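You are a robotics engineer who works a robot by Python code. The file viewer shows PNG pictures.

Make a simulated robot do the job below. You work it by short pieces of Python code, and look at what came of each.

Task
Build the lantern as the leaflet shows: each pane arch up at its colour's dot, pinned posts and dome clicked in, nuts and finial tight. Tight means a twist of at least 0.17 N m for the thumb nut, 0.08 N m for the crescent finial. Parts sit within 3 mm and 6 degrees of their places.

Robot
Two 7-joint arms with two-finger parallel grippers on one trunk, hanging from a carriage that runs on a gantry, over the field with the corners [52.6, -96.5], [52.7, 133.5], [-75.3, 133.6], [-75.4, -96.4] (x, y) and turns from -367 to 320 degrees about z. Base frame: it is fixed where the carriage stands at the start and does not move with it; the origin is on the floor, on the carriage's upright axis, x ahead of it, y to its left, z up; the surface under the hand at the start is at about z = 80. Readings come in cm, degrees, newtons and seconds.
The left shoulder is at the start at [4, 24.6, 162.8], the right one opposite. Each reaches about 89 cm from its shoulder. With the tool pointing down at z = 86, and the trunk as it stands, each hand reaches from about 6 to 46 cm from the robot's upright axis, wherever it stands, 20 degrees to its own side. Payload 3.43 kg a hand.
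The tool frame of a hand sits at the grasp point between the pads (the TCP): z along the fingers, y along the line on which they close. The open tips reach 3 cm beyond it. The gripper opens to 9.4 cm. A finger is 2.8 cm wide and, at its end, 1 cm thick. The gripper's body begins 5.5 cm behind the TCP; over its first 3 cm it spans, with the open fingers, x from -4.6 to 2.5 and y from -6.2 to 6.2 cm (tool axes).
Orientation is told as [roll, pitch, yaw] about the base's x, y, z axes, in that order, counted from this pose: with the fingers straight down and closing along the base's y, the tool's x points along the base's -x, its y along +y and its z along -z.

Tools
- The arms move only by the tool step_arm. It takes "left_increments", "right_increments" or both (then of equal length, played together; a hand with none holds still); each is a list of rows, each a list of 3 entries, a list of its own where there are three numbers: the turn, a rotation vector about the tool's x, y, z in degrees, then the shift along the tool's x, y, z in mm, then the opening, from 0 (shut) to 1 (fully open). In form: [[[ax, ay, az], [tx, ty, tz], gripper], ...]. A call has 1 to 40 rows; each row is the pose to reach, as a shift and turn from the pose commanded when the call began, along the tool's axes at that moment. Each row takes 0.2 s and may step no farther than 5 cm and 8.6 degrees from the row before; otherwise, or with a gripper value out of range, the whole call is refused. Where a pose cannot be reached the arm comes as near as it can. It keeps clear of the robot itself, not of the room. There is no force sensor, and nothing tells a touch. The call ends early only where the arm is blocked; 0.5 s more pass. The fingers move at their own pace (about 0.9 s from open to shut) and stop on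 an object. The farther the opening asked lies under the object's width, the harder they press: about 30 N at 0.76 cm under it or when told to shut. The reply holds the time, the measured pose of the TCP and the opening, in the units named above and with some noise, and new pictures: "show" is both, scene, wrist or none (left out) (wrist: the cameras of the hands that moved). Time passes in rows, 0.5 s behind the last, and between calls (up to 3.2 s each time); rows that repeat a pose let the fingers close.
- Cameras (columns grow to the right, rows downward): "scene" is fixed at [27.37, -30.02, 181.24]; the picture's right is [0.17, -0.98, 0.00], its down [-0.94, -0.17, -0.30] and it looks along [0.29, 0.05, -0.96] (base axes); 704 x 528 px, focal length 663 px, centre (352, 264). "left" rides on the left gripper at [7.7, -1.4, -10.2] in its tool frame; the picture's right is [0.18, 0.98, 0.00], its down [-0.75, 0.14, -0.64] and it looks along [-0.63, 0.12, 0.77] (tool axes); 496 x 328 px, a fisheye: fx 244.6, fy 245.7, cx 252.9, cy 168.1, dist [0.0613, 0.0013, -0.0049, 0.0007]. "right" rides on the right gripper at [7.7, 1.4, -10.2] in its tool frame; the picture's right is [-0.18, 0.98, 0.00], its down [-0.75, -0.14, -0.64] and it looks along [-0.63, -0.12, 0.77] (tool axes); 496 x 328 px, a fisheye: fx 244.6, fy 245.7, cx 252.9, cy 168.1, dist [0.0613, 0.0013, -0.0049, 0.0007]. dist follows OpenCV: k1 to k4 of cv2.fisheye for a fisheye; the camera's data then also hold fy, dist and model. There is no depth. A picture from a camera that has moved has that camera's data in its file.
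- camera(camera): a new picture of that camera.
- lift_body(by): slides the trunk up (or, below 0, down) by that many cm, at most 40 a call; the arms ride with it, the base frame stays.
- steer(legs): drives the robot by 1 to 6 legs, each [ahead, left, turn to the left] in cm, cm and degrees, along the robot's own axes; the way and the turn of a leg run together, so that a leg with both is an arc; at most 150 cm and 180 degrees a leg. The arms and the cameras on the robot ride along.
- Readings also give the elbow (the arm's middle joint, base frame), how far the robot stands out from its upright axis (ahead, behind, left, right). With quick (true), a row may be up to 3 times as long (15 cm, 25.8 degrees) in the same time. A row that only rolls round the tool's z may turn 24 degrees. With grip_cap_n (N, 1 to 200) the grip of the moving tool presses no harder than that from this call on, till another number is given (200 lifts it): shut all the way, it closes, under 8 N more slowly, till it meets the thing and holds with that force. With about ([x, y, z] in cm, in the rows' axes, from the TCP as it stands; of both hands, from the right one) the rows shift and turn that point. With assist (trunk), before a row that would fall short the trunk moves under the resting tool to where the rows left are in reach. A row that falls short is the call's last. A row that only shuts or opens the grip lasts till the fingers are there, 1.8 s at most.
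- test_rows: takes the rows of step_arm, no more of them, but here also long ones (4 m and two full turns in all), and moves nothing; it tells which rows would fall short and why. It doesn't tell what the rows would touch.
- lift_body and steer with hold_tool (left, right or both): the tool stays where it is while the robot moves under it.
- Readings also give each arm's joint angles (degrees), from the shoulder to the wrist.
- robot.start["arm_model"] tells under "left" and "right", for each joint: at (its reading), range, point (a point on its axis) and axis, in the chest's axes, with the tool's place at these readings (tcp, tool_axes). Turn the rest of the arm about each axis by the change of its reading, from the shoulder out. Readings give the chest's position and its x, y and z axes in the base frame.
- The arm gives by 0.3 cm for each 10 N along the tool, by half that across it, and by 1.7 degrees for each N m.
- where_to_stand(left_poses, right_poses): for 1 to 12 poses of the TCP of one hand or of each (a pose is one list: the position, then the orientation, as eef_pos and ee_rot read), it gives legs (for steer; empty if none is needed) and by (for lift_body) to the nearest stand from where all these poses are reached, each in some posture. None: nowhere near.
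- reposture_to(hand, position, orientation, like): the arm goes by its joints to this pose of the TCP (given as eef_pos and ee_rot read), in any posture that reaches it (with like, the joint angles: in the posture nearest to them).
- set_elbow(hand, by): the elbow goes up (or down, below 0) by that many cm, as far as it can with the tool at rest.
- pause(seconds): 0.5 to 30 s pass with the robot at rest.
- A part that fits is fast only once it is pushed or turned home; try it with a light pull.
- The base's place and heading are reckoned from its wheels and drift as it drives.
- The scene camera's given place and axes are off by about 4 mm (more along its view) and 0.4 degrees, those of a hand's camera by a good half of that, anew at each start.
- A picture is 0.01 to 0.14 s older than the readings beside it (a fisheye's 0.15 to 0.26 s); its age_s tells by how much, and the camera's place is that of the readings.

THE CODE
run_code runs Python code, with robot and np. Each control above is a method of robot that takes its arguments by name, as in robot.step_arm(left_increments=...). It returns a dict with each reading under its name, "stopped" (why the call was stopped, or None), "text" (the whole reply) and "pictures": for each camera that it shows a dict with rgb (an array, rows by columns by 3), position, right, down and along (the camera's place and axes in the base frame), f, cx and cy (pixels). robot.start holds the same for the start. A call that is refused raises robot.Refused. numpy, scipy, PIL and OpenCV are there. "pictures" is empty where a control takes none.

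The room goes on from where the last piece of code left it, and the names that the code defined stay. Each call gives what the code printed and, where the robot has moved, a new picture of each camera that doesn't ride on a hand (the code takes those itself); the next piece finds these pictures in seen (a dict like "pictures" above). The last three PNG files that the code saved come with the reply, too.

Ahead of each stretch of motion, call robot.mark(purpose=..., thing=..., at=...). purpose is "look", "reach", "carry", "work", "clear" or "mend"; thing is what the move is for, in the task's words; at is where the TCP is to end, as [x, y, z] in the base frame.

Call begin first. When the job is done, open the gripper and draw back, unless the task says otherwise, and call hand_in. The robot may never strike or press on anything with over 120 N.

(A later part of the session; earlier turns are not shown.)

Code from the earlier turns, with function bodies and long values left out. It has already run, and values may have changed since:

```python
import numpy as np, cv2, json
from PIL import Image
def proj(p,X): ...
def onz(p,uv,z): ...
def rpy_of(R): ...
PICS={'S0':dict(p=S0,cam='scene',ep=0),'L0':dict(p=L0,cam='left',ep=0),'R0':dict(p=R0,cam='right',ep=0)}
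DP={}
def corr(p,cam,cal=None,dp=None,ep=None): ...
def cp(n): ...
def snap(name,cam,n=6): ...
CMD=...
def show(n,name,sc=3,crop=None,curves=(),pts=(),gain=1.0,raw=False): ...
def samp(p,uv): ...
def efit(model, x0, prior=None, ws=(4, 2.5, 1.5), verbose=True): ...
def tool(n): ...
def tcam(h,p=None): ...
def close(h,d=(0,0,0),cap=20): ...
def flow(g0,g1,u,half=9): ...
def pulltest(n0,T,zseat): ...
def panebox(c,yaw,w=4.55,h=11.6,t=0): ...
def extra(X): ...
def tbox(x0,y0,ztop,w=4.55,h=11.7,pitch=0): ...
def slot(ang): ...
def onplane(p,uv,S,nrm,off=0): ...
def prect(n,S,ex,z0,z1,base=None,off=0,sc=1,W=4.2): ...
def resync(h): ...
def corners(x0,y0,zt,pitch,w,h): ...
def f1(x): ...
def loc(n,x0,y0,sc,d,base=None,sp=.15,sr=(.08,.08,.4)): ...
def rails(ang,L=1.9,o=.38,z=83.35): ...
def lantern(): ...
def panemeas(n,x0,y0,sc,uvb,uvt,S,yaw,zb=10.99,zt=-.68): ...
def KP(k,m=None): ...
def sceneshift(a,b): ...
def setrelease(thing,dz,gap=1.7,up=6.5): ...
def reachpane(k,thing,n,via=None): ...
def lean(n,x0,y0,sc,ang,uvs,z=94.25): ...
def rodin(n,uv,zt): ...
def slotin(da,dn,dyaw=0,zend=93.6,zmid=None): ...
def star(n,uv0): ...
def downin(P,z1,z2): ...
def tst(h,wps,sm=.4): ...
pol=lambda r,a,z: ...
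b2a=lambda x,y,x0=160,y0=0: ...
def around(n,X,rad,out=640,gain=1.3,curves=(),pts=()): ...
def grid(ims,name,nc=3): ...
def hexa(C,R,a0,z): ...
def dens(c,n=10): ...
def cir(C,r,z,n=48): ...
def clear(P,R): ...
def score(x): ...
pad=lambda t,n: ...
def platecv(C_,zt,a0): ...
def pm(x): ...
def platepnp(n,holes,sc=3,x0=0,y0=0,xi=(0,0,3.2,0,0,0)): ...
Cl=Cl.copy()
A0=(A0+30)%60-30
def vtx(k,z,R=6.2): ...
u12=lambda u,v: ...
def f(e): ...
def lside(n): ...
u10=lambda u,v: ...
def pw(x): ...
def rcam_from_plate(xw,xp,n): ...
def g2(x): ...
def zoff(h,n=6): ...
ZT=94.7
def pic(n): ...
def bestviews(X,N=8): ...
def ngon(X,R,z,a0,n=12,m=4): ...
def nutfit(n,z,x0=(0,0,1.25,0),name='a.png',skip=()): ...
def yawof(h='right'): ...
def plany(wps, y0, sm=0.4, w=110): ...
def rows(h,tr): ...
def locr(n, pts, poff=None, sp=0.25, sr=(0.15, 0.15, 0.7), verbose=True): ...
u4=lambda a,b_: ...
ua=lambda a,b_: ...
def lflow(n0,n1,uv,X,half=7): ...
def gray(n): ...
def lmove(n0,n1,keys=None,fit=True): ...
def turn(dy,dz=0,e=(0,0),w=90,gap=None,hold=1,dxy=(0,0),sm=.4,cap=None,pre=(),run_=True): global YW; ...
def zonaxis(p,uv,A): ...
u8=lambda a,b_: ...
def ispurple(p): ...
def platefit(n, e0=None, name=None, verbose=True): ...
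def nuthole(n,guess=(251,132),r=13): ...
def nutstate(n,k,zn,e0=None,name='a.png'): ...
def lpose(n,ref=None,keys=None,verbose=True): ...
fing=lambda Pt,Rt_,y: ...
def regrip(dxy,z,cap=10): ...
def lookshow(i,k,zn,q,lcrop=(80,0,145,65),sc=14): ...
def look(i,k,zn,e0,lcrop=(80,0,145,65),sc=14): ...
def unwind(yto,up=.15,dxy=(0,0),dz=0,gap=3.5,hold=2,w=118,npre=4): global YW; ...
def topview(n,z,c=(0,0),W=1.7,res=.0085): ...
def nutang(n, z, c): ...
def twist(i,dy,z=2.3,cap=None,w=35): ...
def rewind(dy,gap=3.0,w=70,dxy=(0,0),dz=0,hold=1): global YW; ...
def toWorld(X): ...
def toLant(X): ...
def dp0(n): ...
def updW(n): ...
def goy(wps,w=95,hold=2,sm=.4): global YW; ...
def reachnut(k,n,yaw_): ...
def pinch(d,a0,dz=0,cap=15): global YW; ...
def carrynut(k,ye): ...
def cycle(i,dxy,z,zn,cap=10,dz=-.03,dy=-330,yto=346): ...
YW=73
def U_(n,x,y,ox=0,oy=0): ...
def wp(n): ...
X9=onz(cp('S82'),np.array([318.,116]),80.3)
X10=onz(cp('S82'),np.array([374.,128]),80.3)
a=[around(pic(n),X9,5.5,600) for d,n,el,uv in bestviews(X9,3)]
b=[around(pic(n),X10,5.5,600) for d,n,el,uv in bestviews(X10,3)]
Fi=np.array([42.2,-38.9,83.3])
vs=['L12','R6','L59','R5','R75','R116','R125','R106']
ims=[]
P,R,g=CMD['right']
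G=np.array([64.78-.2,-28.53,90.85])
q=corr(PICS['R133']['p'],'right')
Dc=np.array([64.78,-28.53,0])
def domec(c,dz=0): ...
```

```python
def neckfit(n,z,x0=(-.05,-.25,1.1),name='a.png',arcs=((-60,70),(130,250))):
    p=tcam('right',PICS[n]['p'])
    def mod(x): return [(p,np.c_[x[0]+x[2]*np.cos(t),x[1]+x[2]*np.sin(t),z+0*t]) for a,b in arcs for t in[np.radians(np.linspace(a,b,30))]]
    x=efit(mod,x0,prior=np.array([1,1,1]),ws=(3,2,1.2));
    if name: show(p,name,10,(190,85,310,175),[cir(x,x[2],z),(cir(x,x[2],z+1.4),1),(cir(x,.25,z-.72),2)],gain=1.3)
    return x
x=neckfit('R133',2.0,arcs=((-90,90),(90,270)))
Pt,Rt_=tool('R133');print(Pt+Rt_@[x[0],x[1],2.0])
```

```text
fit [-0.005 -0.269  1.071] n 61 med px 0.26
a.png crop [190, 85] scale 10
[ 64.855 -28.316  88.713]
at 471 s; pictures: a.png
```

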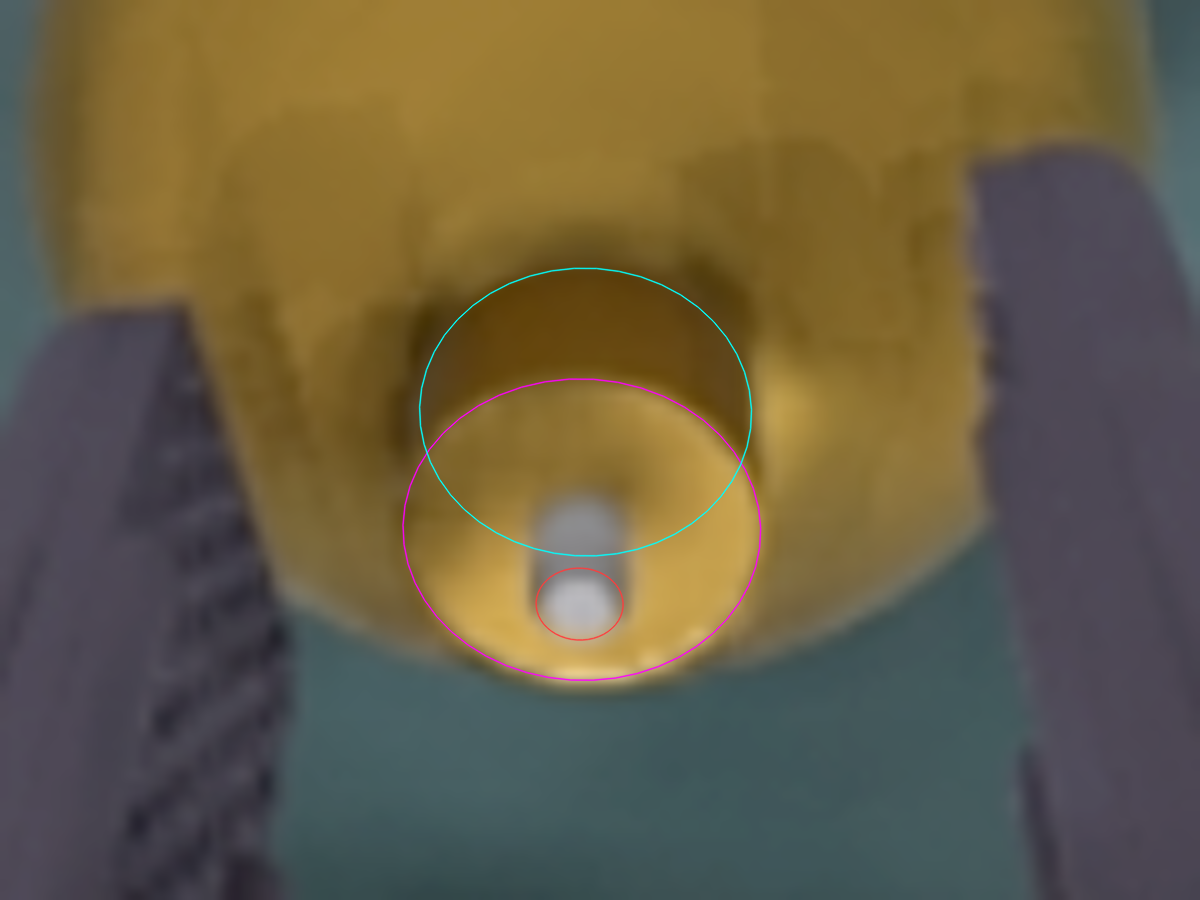

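```python
P,R,g=CMD['right'];d=R@[0,-.22,0]+[0,0,-.25]
close('right',d,cap=30)
snap('R134','right',12);x=neckfit('R134',1.75,(0,-.05,1.07),arcs=((-45,50),(130,230)))
Pt,Rt_=tool('R134');print(Pt,Pt+Rt_@[x[0],x[1],1.75])
# the dome's outline in the hand while it still stands upright on the mat
def outline(n,rng=(-78,85),c=(250.5,95),r0=45,r1=68):
    p=PICS[n]['p'];t=np.radians(np.arange(rng[0],rng[1],3.));rr=np.arange(r0,r1,.125)
    uv=np.array(c)+rr[None,:,None]*np.stack([np.sin(t),-np.cos(t)],-1)[:,None];v=samp(p,uv);v=v[...,0]-v[...,2]
    g=-(v[:,8:]-v[:,:-8]);i=g.argmax(1);w=np.clip(g-.6*g.max(1)[:,None],0,None);r=(w*rr[4:-4]).sum(1)/w.sum(1);return t,r,g.max(1)
O0=outline('R134');print(O0[1].round(1))
show(tcam('right',PICS['R134']['p']),'b.png',7,(150,10,350,190),gain=1.3);
```

```text
rows 2 t 472.5 stopped None
right cmd [ 64.648 -28.321  90.6  ] [  0.   0. 162.] | meas-cmd [ 0.262 -0.099 -0.24 ] [-0.095  0.031 -0.1  ] gap 2.1 q [63.5, 7.6, -122.6, 60.2, -46.7, -6.9, -14.1] chestz 153.46
fit [-0.098 -0.079  1.075] n 50 med px 0.15
a.png crop [190, 85] scale 10
[ 64.86  -28.189  90.295] [ 64.79  -28.085  88.545]
[54.8 54.4 54.2 53.7 53.3 52.9 52.7 52.3 51.7 51.  50.8 50.5 50.4 50.3 49.7 49.4 49.  49.  49.2 49.1 49.5 49.6 49.8 49.8 49.7 49.7 49.7 49.5 49.6 49.8 50.  50.2 50.3 49.9 49.8 49.7 50.1 50.4 51.3
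 51.7 51.7 51.5 51.7 52.1 52.8 53.2 53.7 54.4 54.8 55.2 55.7 55.9 56.2 56.4 56.7]
b.png crop [150, 10] scale 7
at 473 s; pictures: scene, a.png, b.png
```

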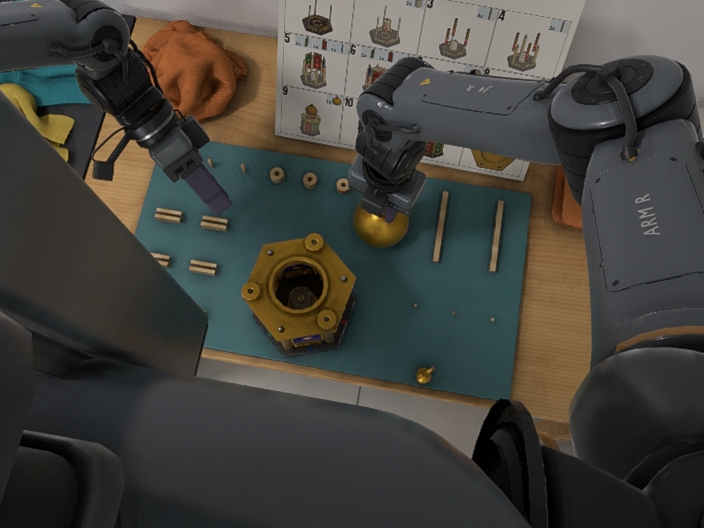

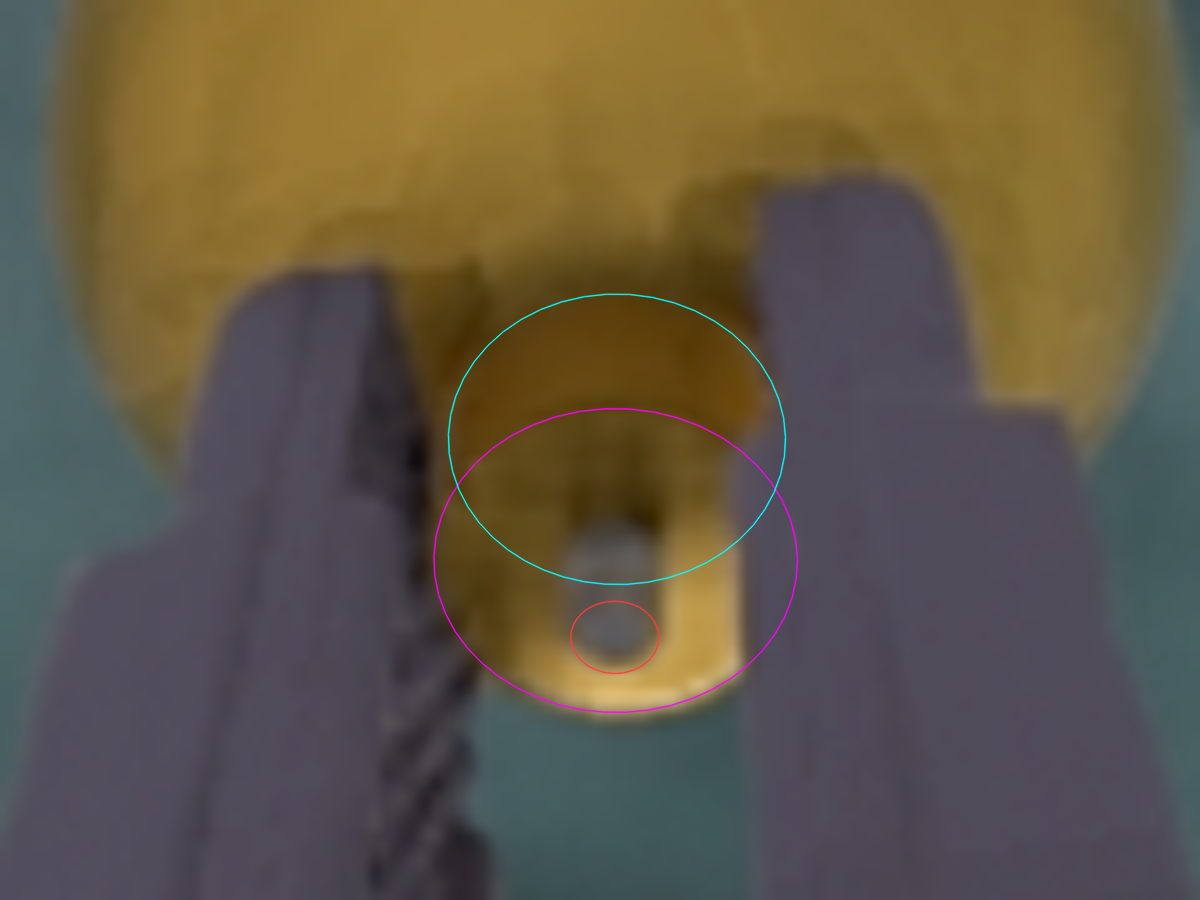

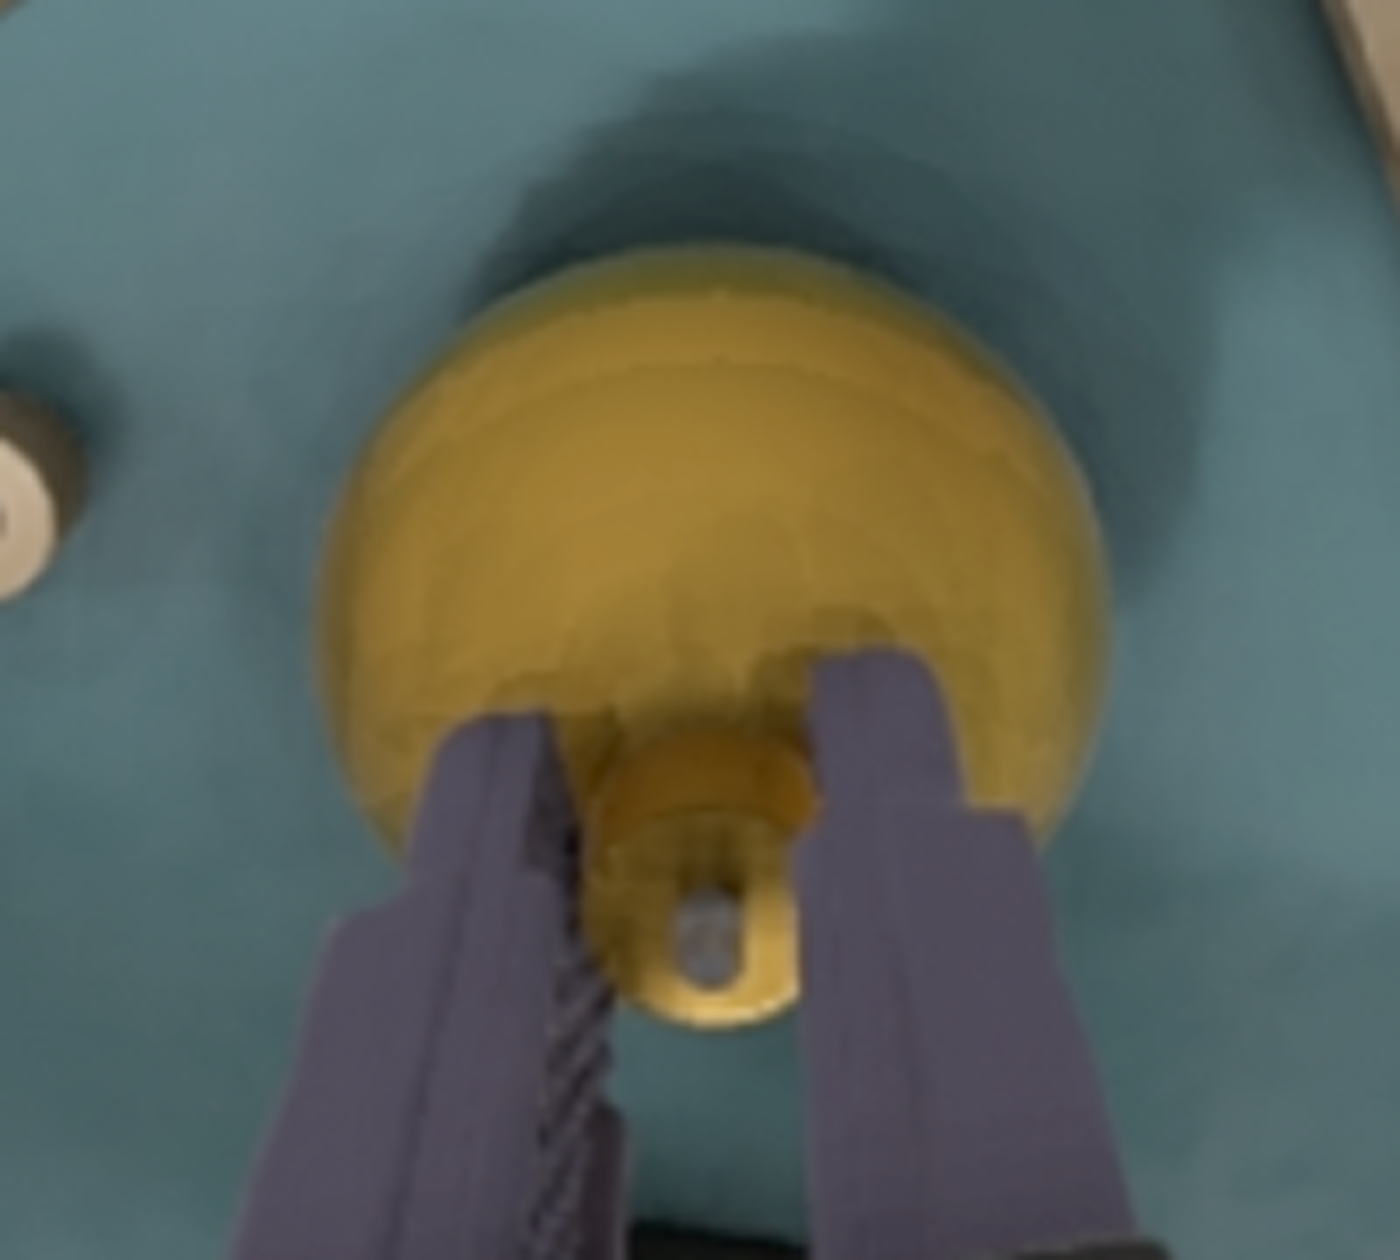

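```python
t1,th1=updW('R125');t2,th2=updW('R123');WL=dict(t=(t1+t2)/2,th=(th1+th2)/2)
T=toWorld(Cl*[1,1,0]);print(T);P=CMD['right'][0];Hn=np.array([T[0]-.1,T[1],106.35])
robot.mark(purpose='carry',thing='dome',at=[Hn[0],Hn[1],105.])
goy([(P+[0,0,2.5],None,None,6),((62.8,-27.1,103.5),None,None,14),((59.5,-25.2,107.6),None,None,14),((Hn[0]+.8,Hn[1]-.45,107.7),None,None,12),(Hn,None,None,3.5)],hold=2,sm=.5)
snap('R135','right',12);snap('L140','left',16);snap('S84','scene',8);q=lpose('L140')
x=neckfit('R135',1.65,(0,-.05,1.07),name=None,arcs=((-45,50),(130,230)))
Pt,Rt_=tool('R135');print(Pt)
show(tcam('right',PICS['R135']['p']),'a.png',4,(0,0,496,230),gain=1.3)
show(q,'b.png',9,(0,10,190,170),[cir(Cl,3.4,95.95),(cir(Cl,3.9,95.95),1)],gain=1.4);
```

```text
R125 lantern t [-0.56 -0.08  0.01] th -1.16
R123 lantern t [-0.64 -0.19  0.12] th -1.21
[ 49.021 -19.1     0.   ]
rows 20 t 476.8 stopped None
right cmd [ 48.921 -19.1   106.35 ] [  0.   0. 162.] | meas-cmd [ 0.129  0.06  -0.17 ] [-0.19   0.062 -0.1  ] gap 2.1 q [73.2, 6.0, -113.0, 104.8, -70.2, -22.4, 26.4] chestz 153.5
L140 lantern moved [-0.55 -0.05  0.07  0.05  0.03 -1.26] res [0.3 0.6 0.1 0.1 0.2 0.1 0.  0.6 1.6]
fit [ 0.006 -0.117  1.042] n 56 med px 0.25
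[ 49.023 -19.047 106.114]
a.png crop [0, 0] scale 4
b.png crop [0, 10] scale 9
at 477 s; pictures: scene, a.png, b.png
```

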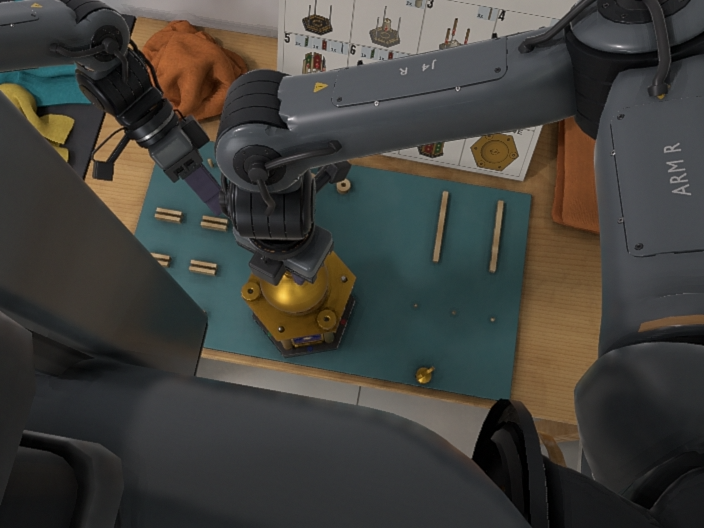

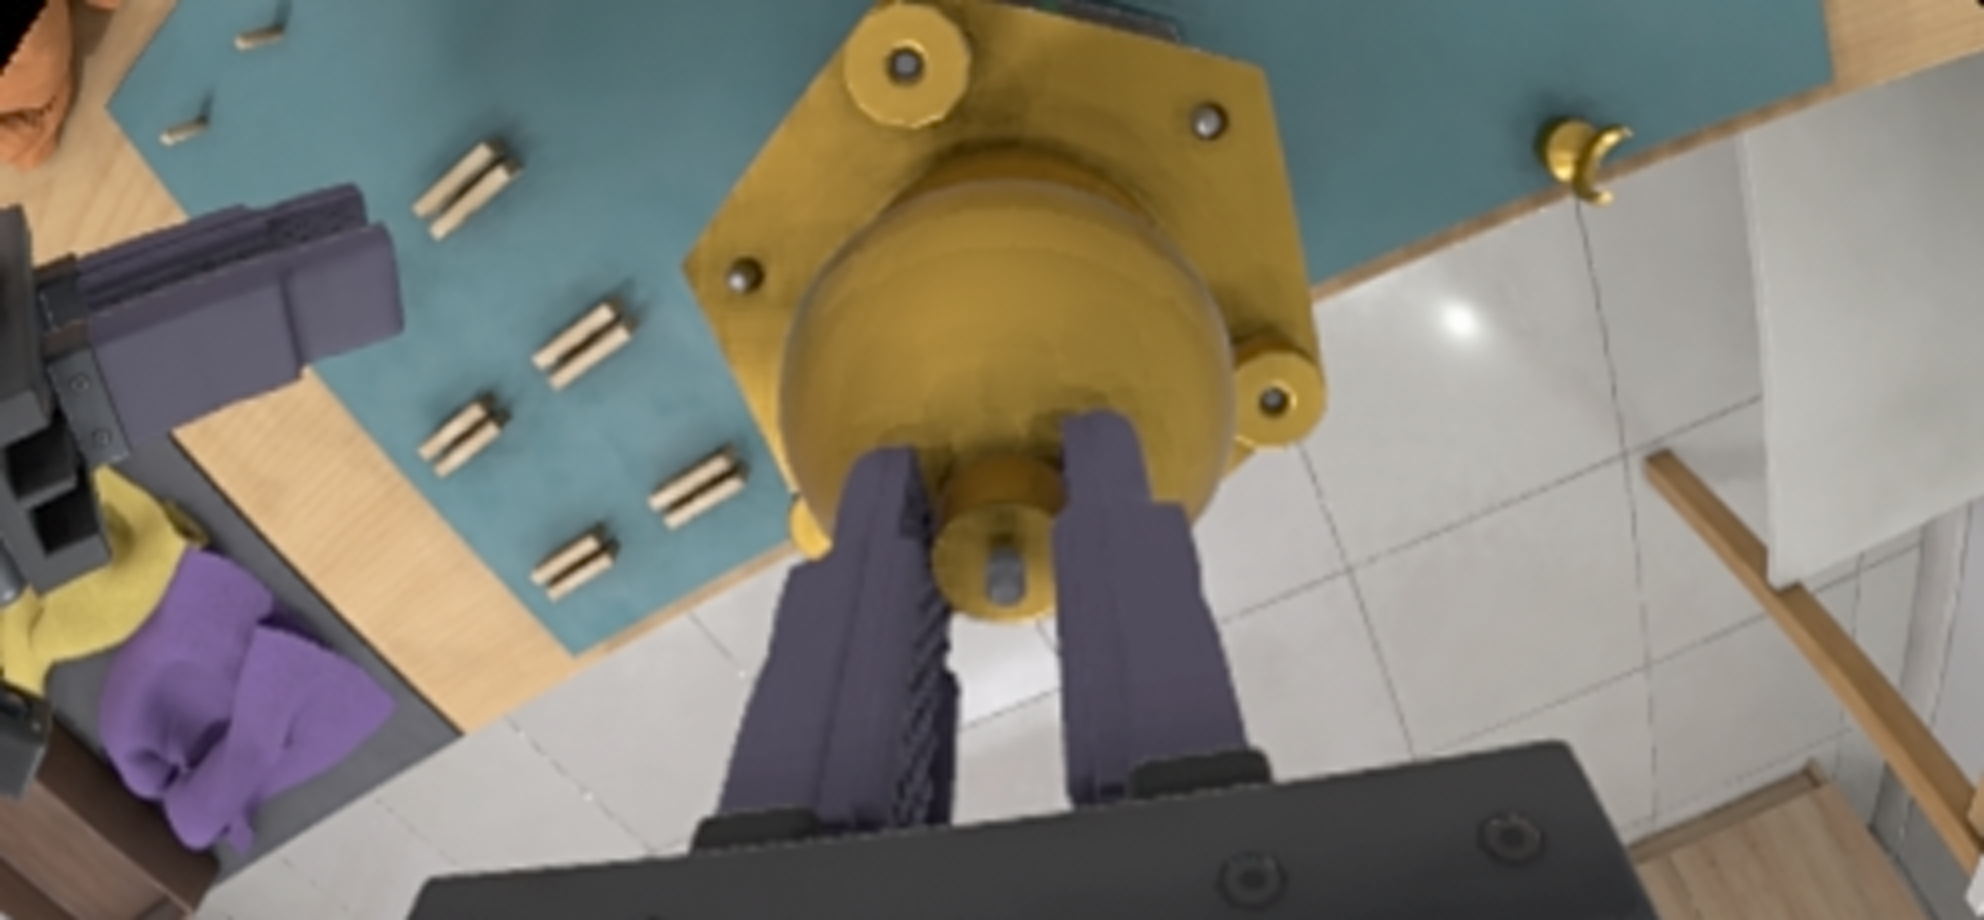

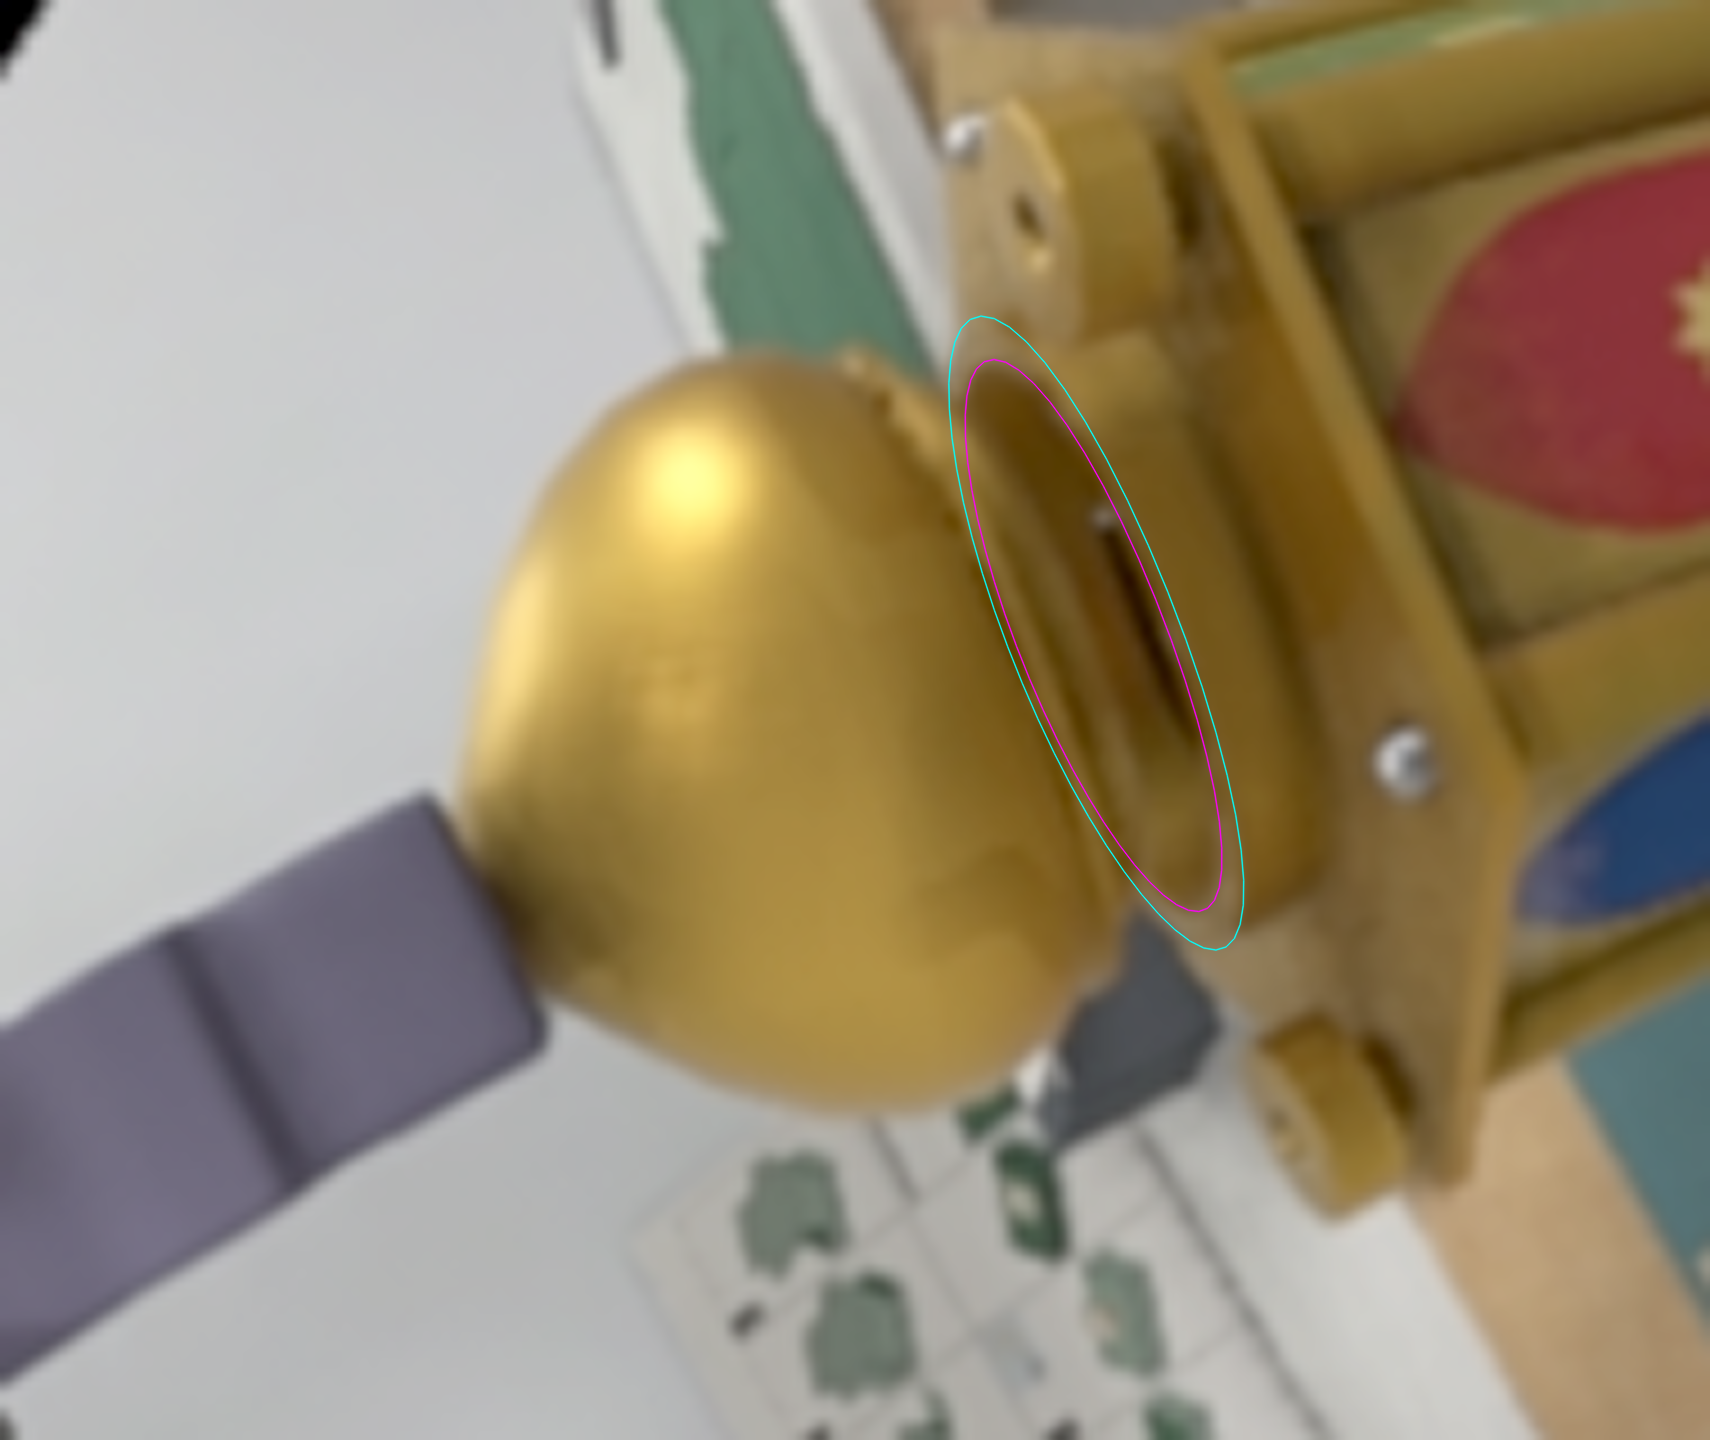

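```python
def platefit2(n,e0,name=None,zd=99.3,verbose=True):
    P=PICS[n];b=corr(P['p'],'right');m=ispurple(b);q0=corr(b,'right',np.zeros(6),e0);V=hexa(Cl,7.8,A0,ZT);cs=[]
    for i in range(6):
        mid=(V[i]+V[i+1])/2;nn=(mid-Cl)[:2]/6.755;vis=(q0['position']-mid)[:2]@nn>0
        cs.append(V[i]+np.linspace(.06,.94,28)[:,None]*(V[i+1]-V[i])-[0,0,.38*vis])
    for k in('F','L','R'): cs.append(cir(vtx(k,0)+NOFF,1.235,96.13,40))
    Dc_=np.r_[Cl[:2],zd];seg=[]
    for j,c in enumerate(cs):
        uv=proj(q0,c);ok=(uv[:,0]>6)&(uv[:,0]<490)&(uv[:,1]>4)&(uv[:,1]<190);ui=np.clip(uv,0,[495,327]).astype(int);ok&=m[ui[:,1],ui[:,0]]==0
        v=c-q0['position'];v/=np.linalg.norm(v,axis=1)[:,None];ok&=np.linalg.norm(np.cross(v,Dc_-q0['position']),axis=1)>4.95
        if j<6:
            for k in('F','L','R'): ok&=np.linalg.norm(np.cross(v,vtx(k,95.7)-q0['position']),axis=1)>1.75
        idx=np.where(ok)[0]
        for s_ in np.split(idx,np.where(np.diff(idx)>1)[0]+1):
            if len(s_)>=4: seg.append(c[s_])
    e=efit(lambda e:[(corr(b,'right',np.zeros(6),e),c) for c in seg],e0,prior=np.array([.5,.5,.3,.2,.2,3]),ws=(5,3,2,1.5),verbose=verbose);DP[n]=e
    if name: show(n,name,4,(100,0,400,200),seg,gain=1.3)
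    return e
NOFF=np.array([.02,.15,0])
platefit2('R135',dp0('R135'),'a.png',zd=99.4)
Pt,Rt_=tool('R135');print('tool in lantern frame',Pt,rpy_of(Rt_),'axis at skirt',Pt+Rt_@[0,-.08,9.6]-Cl*[1,1,0])
def dcurves(c,z0): return [cir(c,3.25,z0),(cir(c,3.9,z0+.8),1),(cir(c,3.9,z0+1.05),1),(cir(c,4.45,z0+3.0),2)]
show(q,'b.png',14,(70,35,160,135),dcurves(Cl,96.6),gain=1.6);
show(q,'c.png',14,(70,35,160,135),gain=1.6);
```

```text
fit [ 0.535  0.492  0.045 -0.007 -0.051  1.942] n 135 med px 0.15
a.png crop [100, 0] scale 4
tool in lantern frame [ 49.444 -18.791 106.152] [  0.053  -0.066 163.905] axis at skirt [-0.167  0.245 96.552]
b.png crop [70, 35] scale 14
c.png crop [70, 35] scale 14
at 477 s; pictures: a.png, b.png, c.png
```

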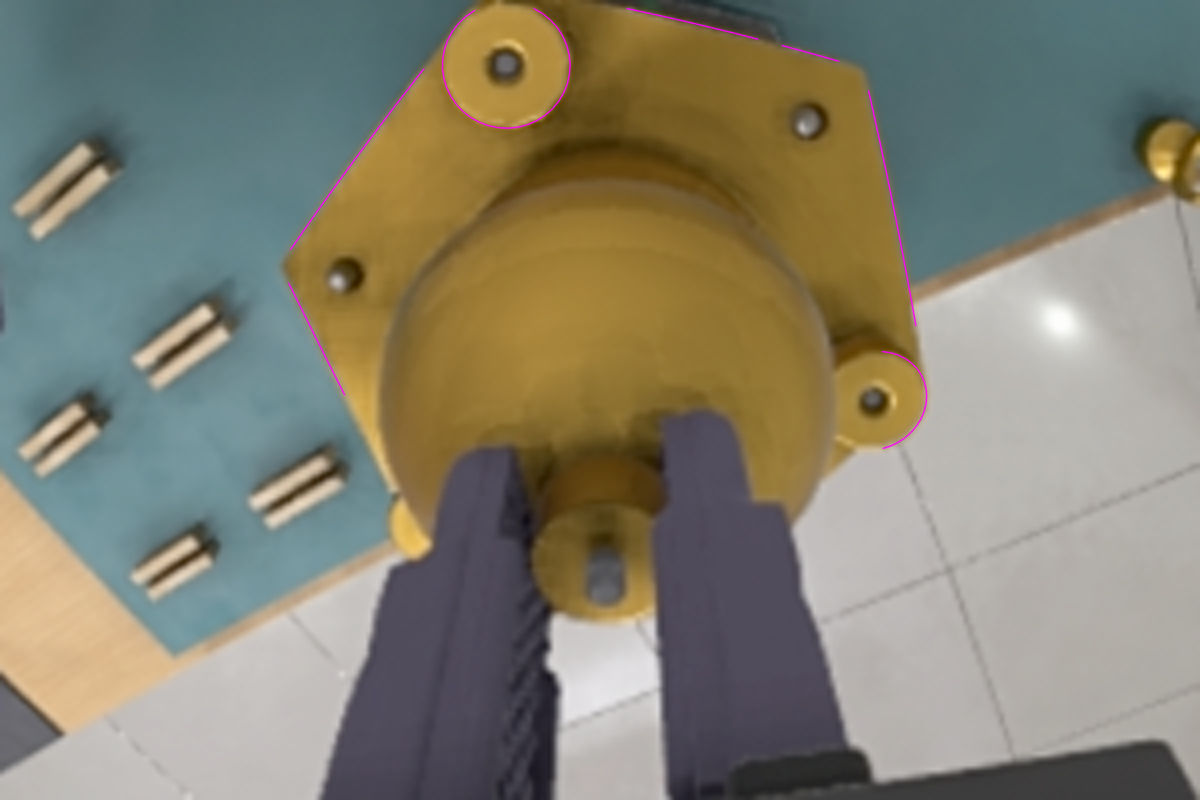

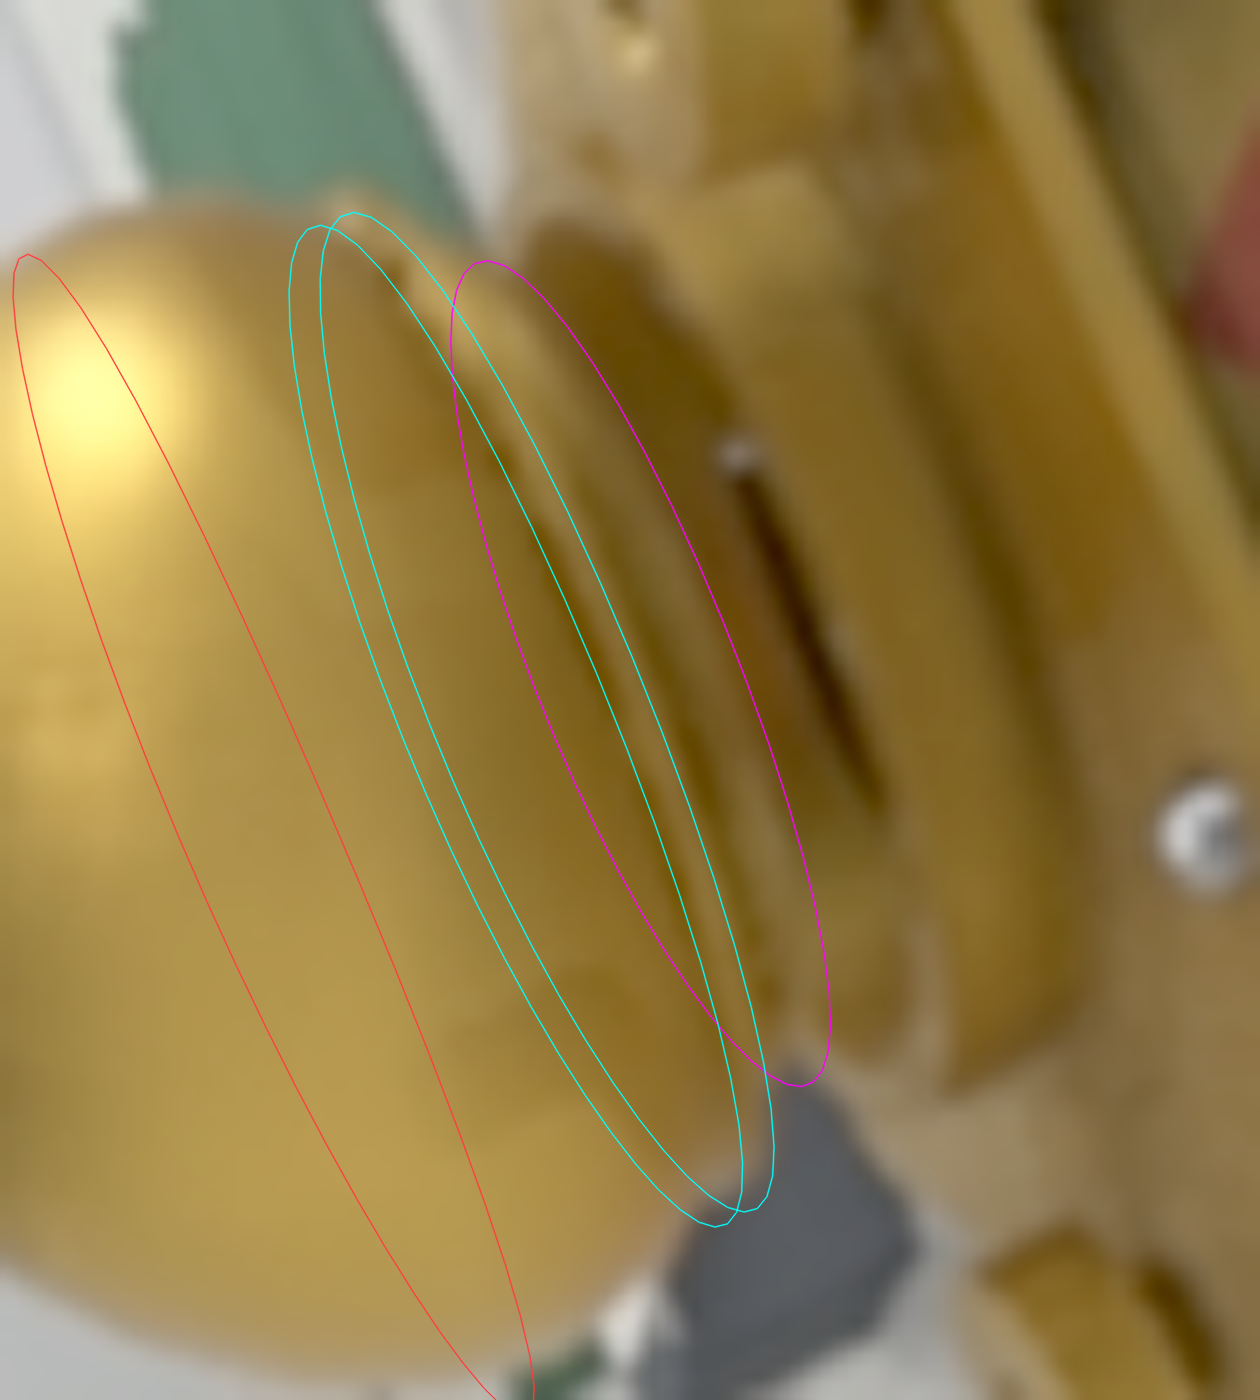

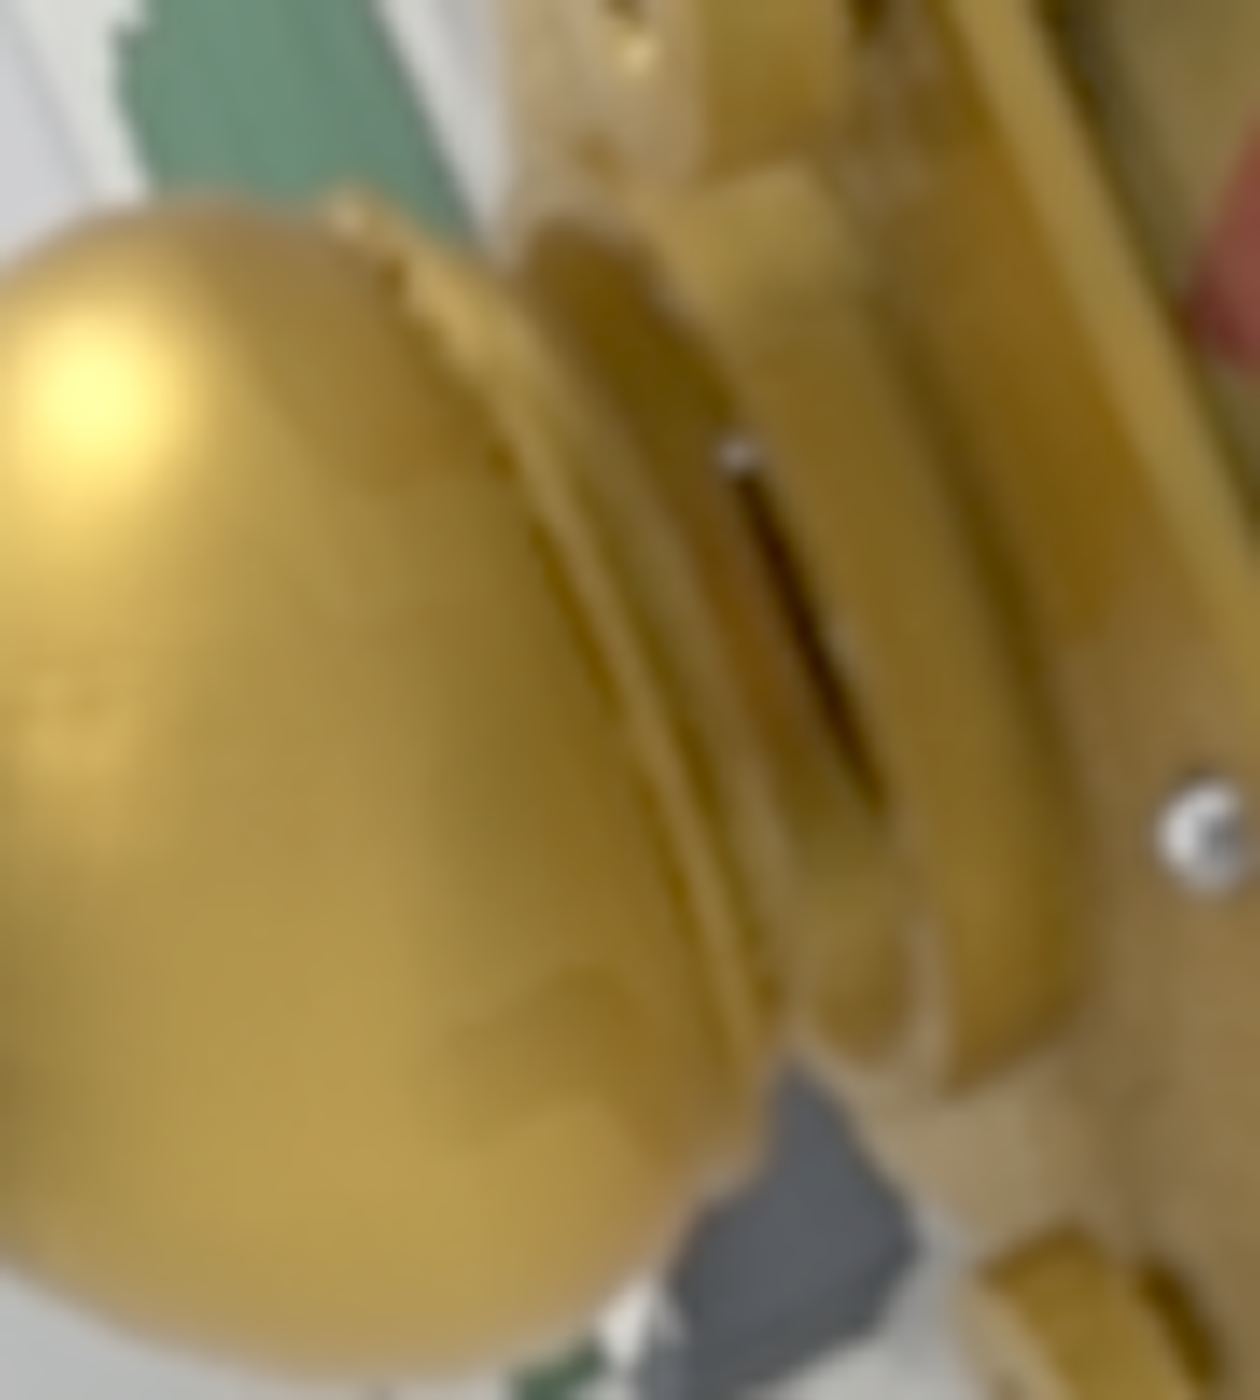

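```python
P=CMD['right'][0];Q=P+[.21,-.24,0]
goy([(Q+[0,0,-.25],None,None,1.5),(Q+[0,0,-1.45],None,None,1.6)],hold=2,sm=.2)
snap('R136','right',12);snap('L141','left',16);q=lpose('L141')
platefit2('R136',DP['R135'],None,zd=98.2);Pt,Rt_=tool('R136');print('tool in lantern frame',Pt,'axis at skirt',Pt+Rt_@[0,-.08,9.6]-Cl*[1,1,0])
x=neckfit('R136',1.65,(0,-.05,1.07),name=None,arcs=((-45,50),(130,230)))
show(q,'b.png',13,(70,25,165,130),gain=1.6);
```

```text
rows 9 t 478.7 stopped None
right cmd [ 49.131 -19.34  104.9  ] [  0.   0. 162.] | meas-cmd [ 0.109 -0.05  -0.05 ] [-0.159  0.157 -0.1  ] gap 2.1 q [72.6, 6.0, -114.8, 103.1, -67.7, -22.7, 24.6] chestz 153.59
L141 lantern moved [-0.54 -0.11  0.04  0.05  0.05 -1.17] res [0.5 0.8 0.1 0.1 0.1 0.1 0.  0.3 0.5]
fit [ 0.398  0.542 -0.056  0.009 -0.033  1.775] n 155 med px 0.17
tool in lantern frame [ 49.603 -19.019 104.752] axis at skirt [-0.012  0.01  95.152]
fit [ 0.01  -0.117  1.047] n 57 med px 0.32
b.png crop [70, 25] scale 13
at 479 s; pictures: scene, b.png
```

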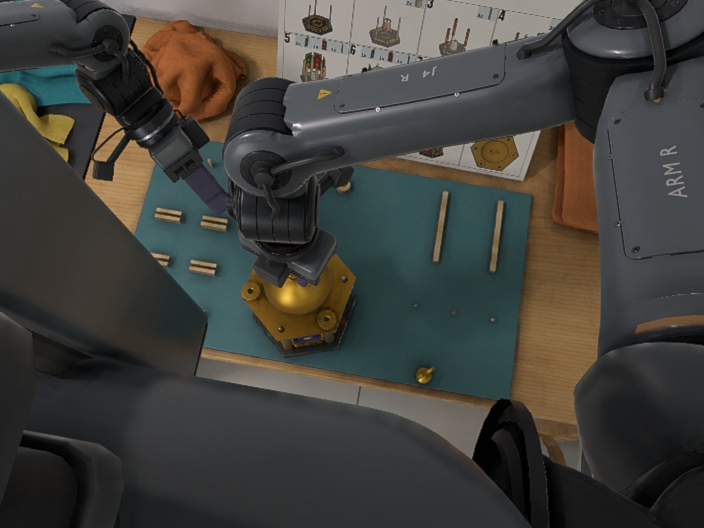

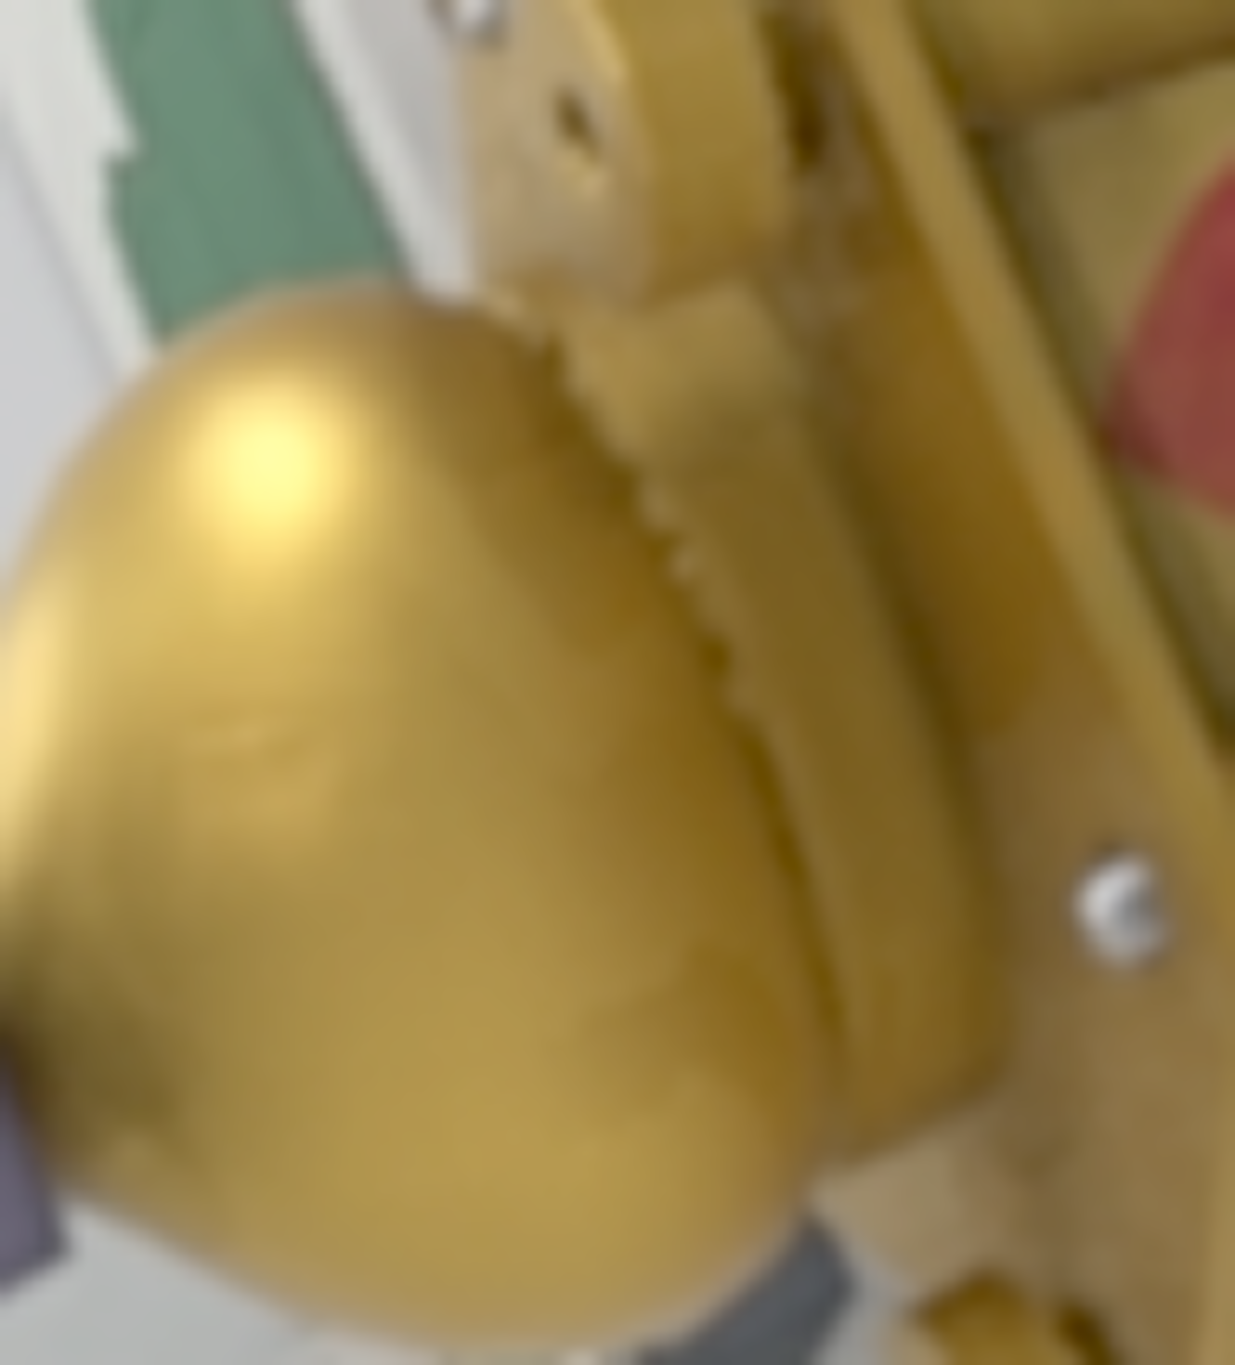

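```python
P=CMD['right'][0];robot.mark(purpose='work',thing='dome',at=[P[0],P[1],104.7])
goy([(P+[0,0,-.9],None,None,1.5)],hold=2,sm=.2)
snap('R137','right',12);snap('L142','left',16);q=lpose('L142')
platefit2('R137',DP['R136'],None,zd=98.2);Pt,Rt_=tool('R137');print('tool in lantern frame',Pt)
x=neckfit('R137',1.65,(0,-.05,1.07),name=None,arcs=((-45,50),(130,230)))
def dflow(n0,n1):
    g0,g1=gray(n0),gray(n1);out={}
    for k,u_,h in(('spot',(91,61),7),('top',(84,49),6),('bot',(113,127),8),('finger',(66,117),7),('pinFL',(156,95),5),('nutL',(114,34),5),('star',(193,45),7),('bg',(408,85),9)):
        out[k]=np.round(flow(g0,g1,np.array(u_,float),h),2).tolist()
    print(n0,n1,out)
dflow('L141','L142')
show(q,'b.png',13,(70,25,165,130),gain=1.6);
```

```text
rows 6 t 480.0 stopped None
right cmd [ 49.131 -19.34  104.   ] [  0.   0. 162.] | meas-cmd [ 0.129 -0.04   0.83 ] [-0.003  0.316  0.1  ] gap 2.1 q [72.5, 5.9, -114.7, 102.8, -67.8, -22.4, 24.3] chestz 153.6
L142 lantern moved [-0.56 -0.03  0.07  0.03  0.04 -1.08] res [0.4 0.6 0.2 0.  0.1 0.1 0.  2.  0.4]
fit [ 0.422  0.548 -0.04  -0.055 -0.041  2.024] n 139 med px 0.13
tool in lantern frame [ 49.629 -19.003 104.747]
fit [ 0.005 -0.123  1.05 ] n 57 med px 0.32
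L141 L142 {'spot': [-0.37, -0.45], 'top': [-0.21, -0.51], 'bot': [-0.01, -0.18], 'finger': [-0.52, -0.09], 'pinFL': [-0.18, -0.59], 'nutL': [-0.27, -0.5], 'star': [-0.09, -0.53], 'bg': [0.68, -0.48]}
b.png crop [70, 25] scale 13
at 480 s; pictures: scene, b.png
```

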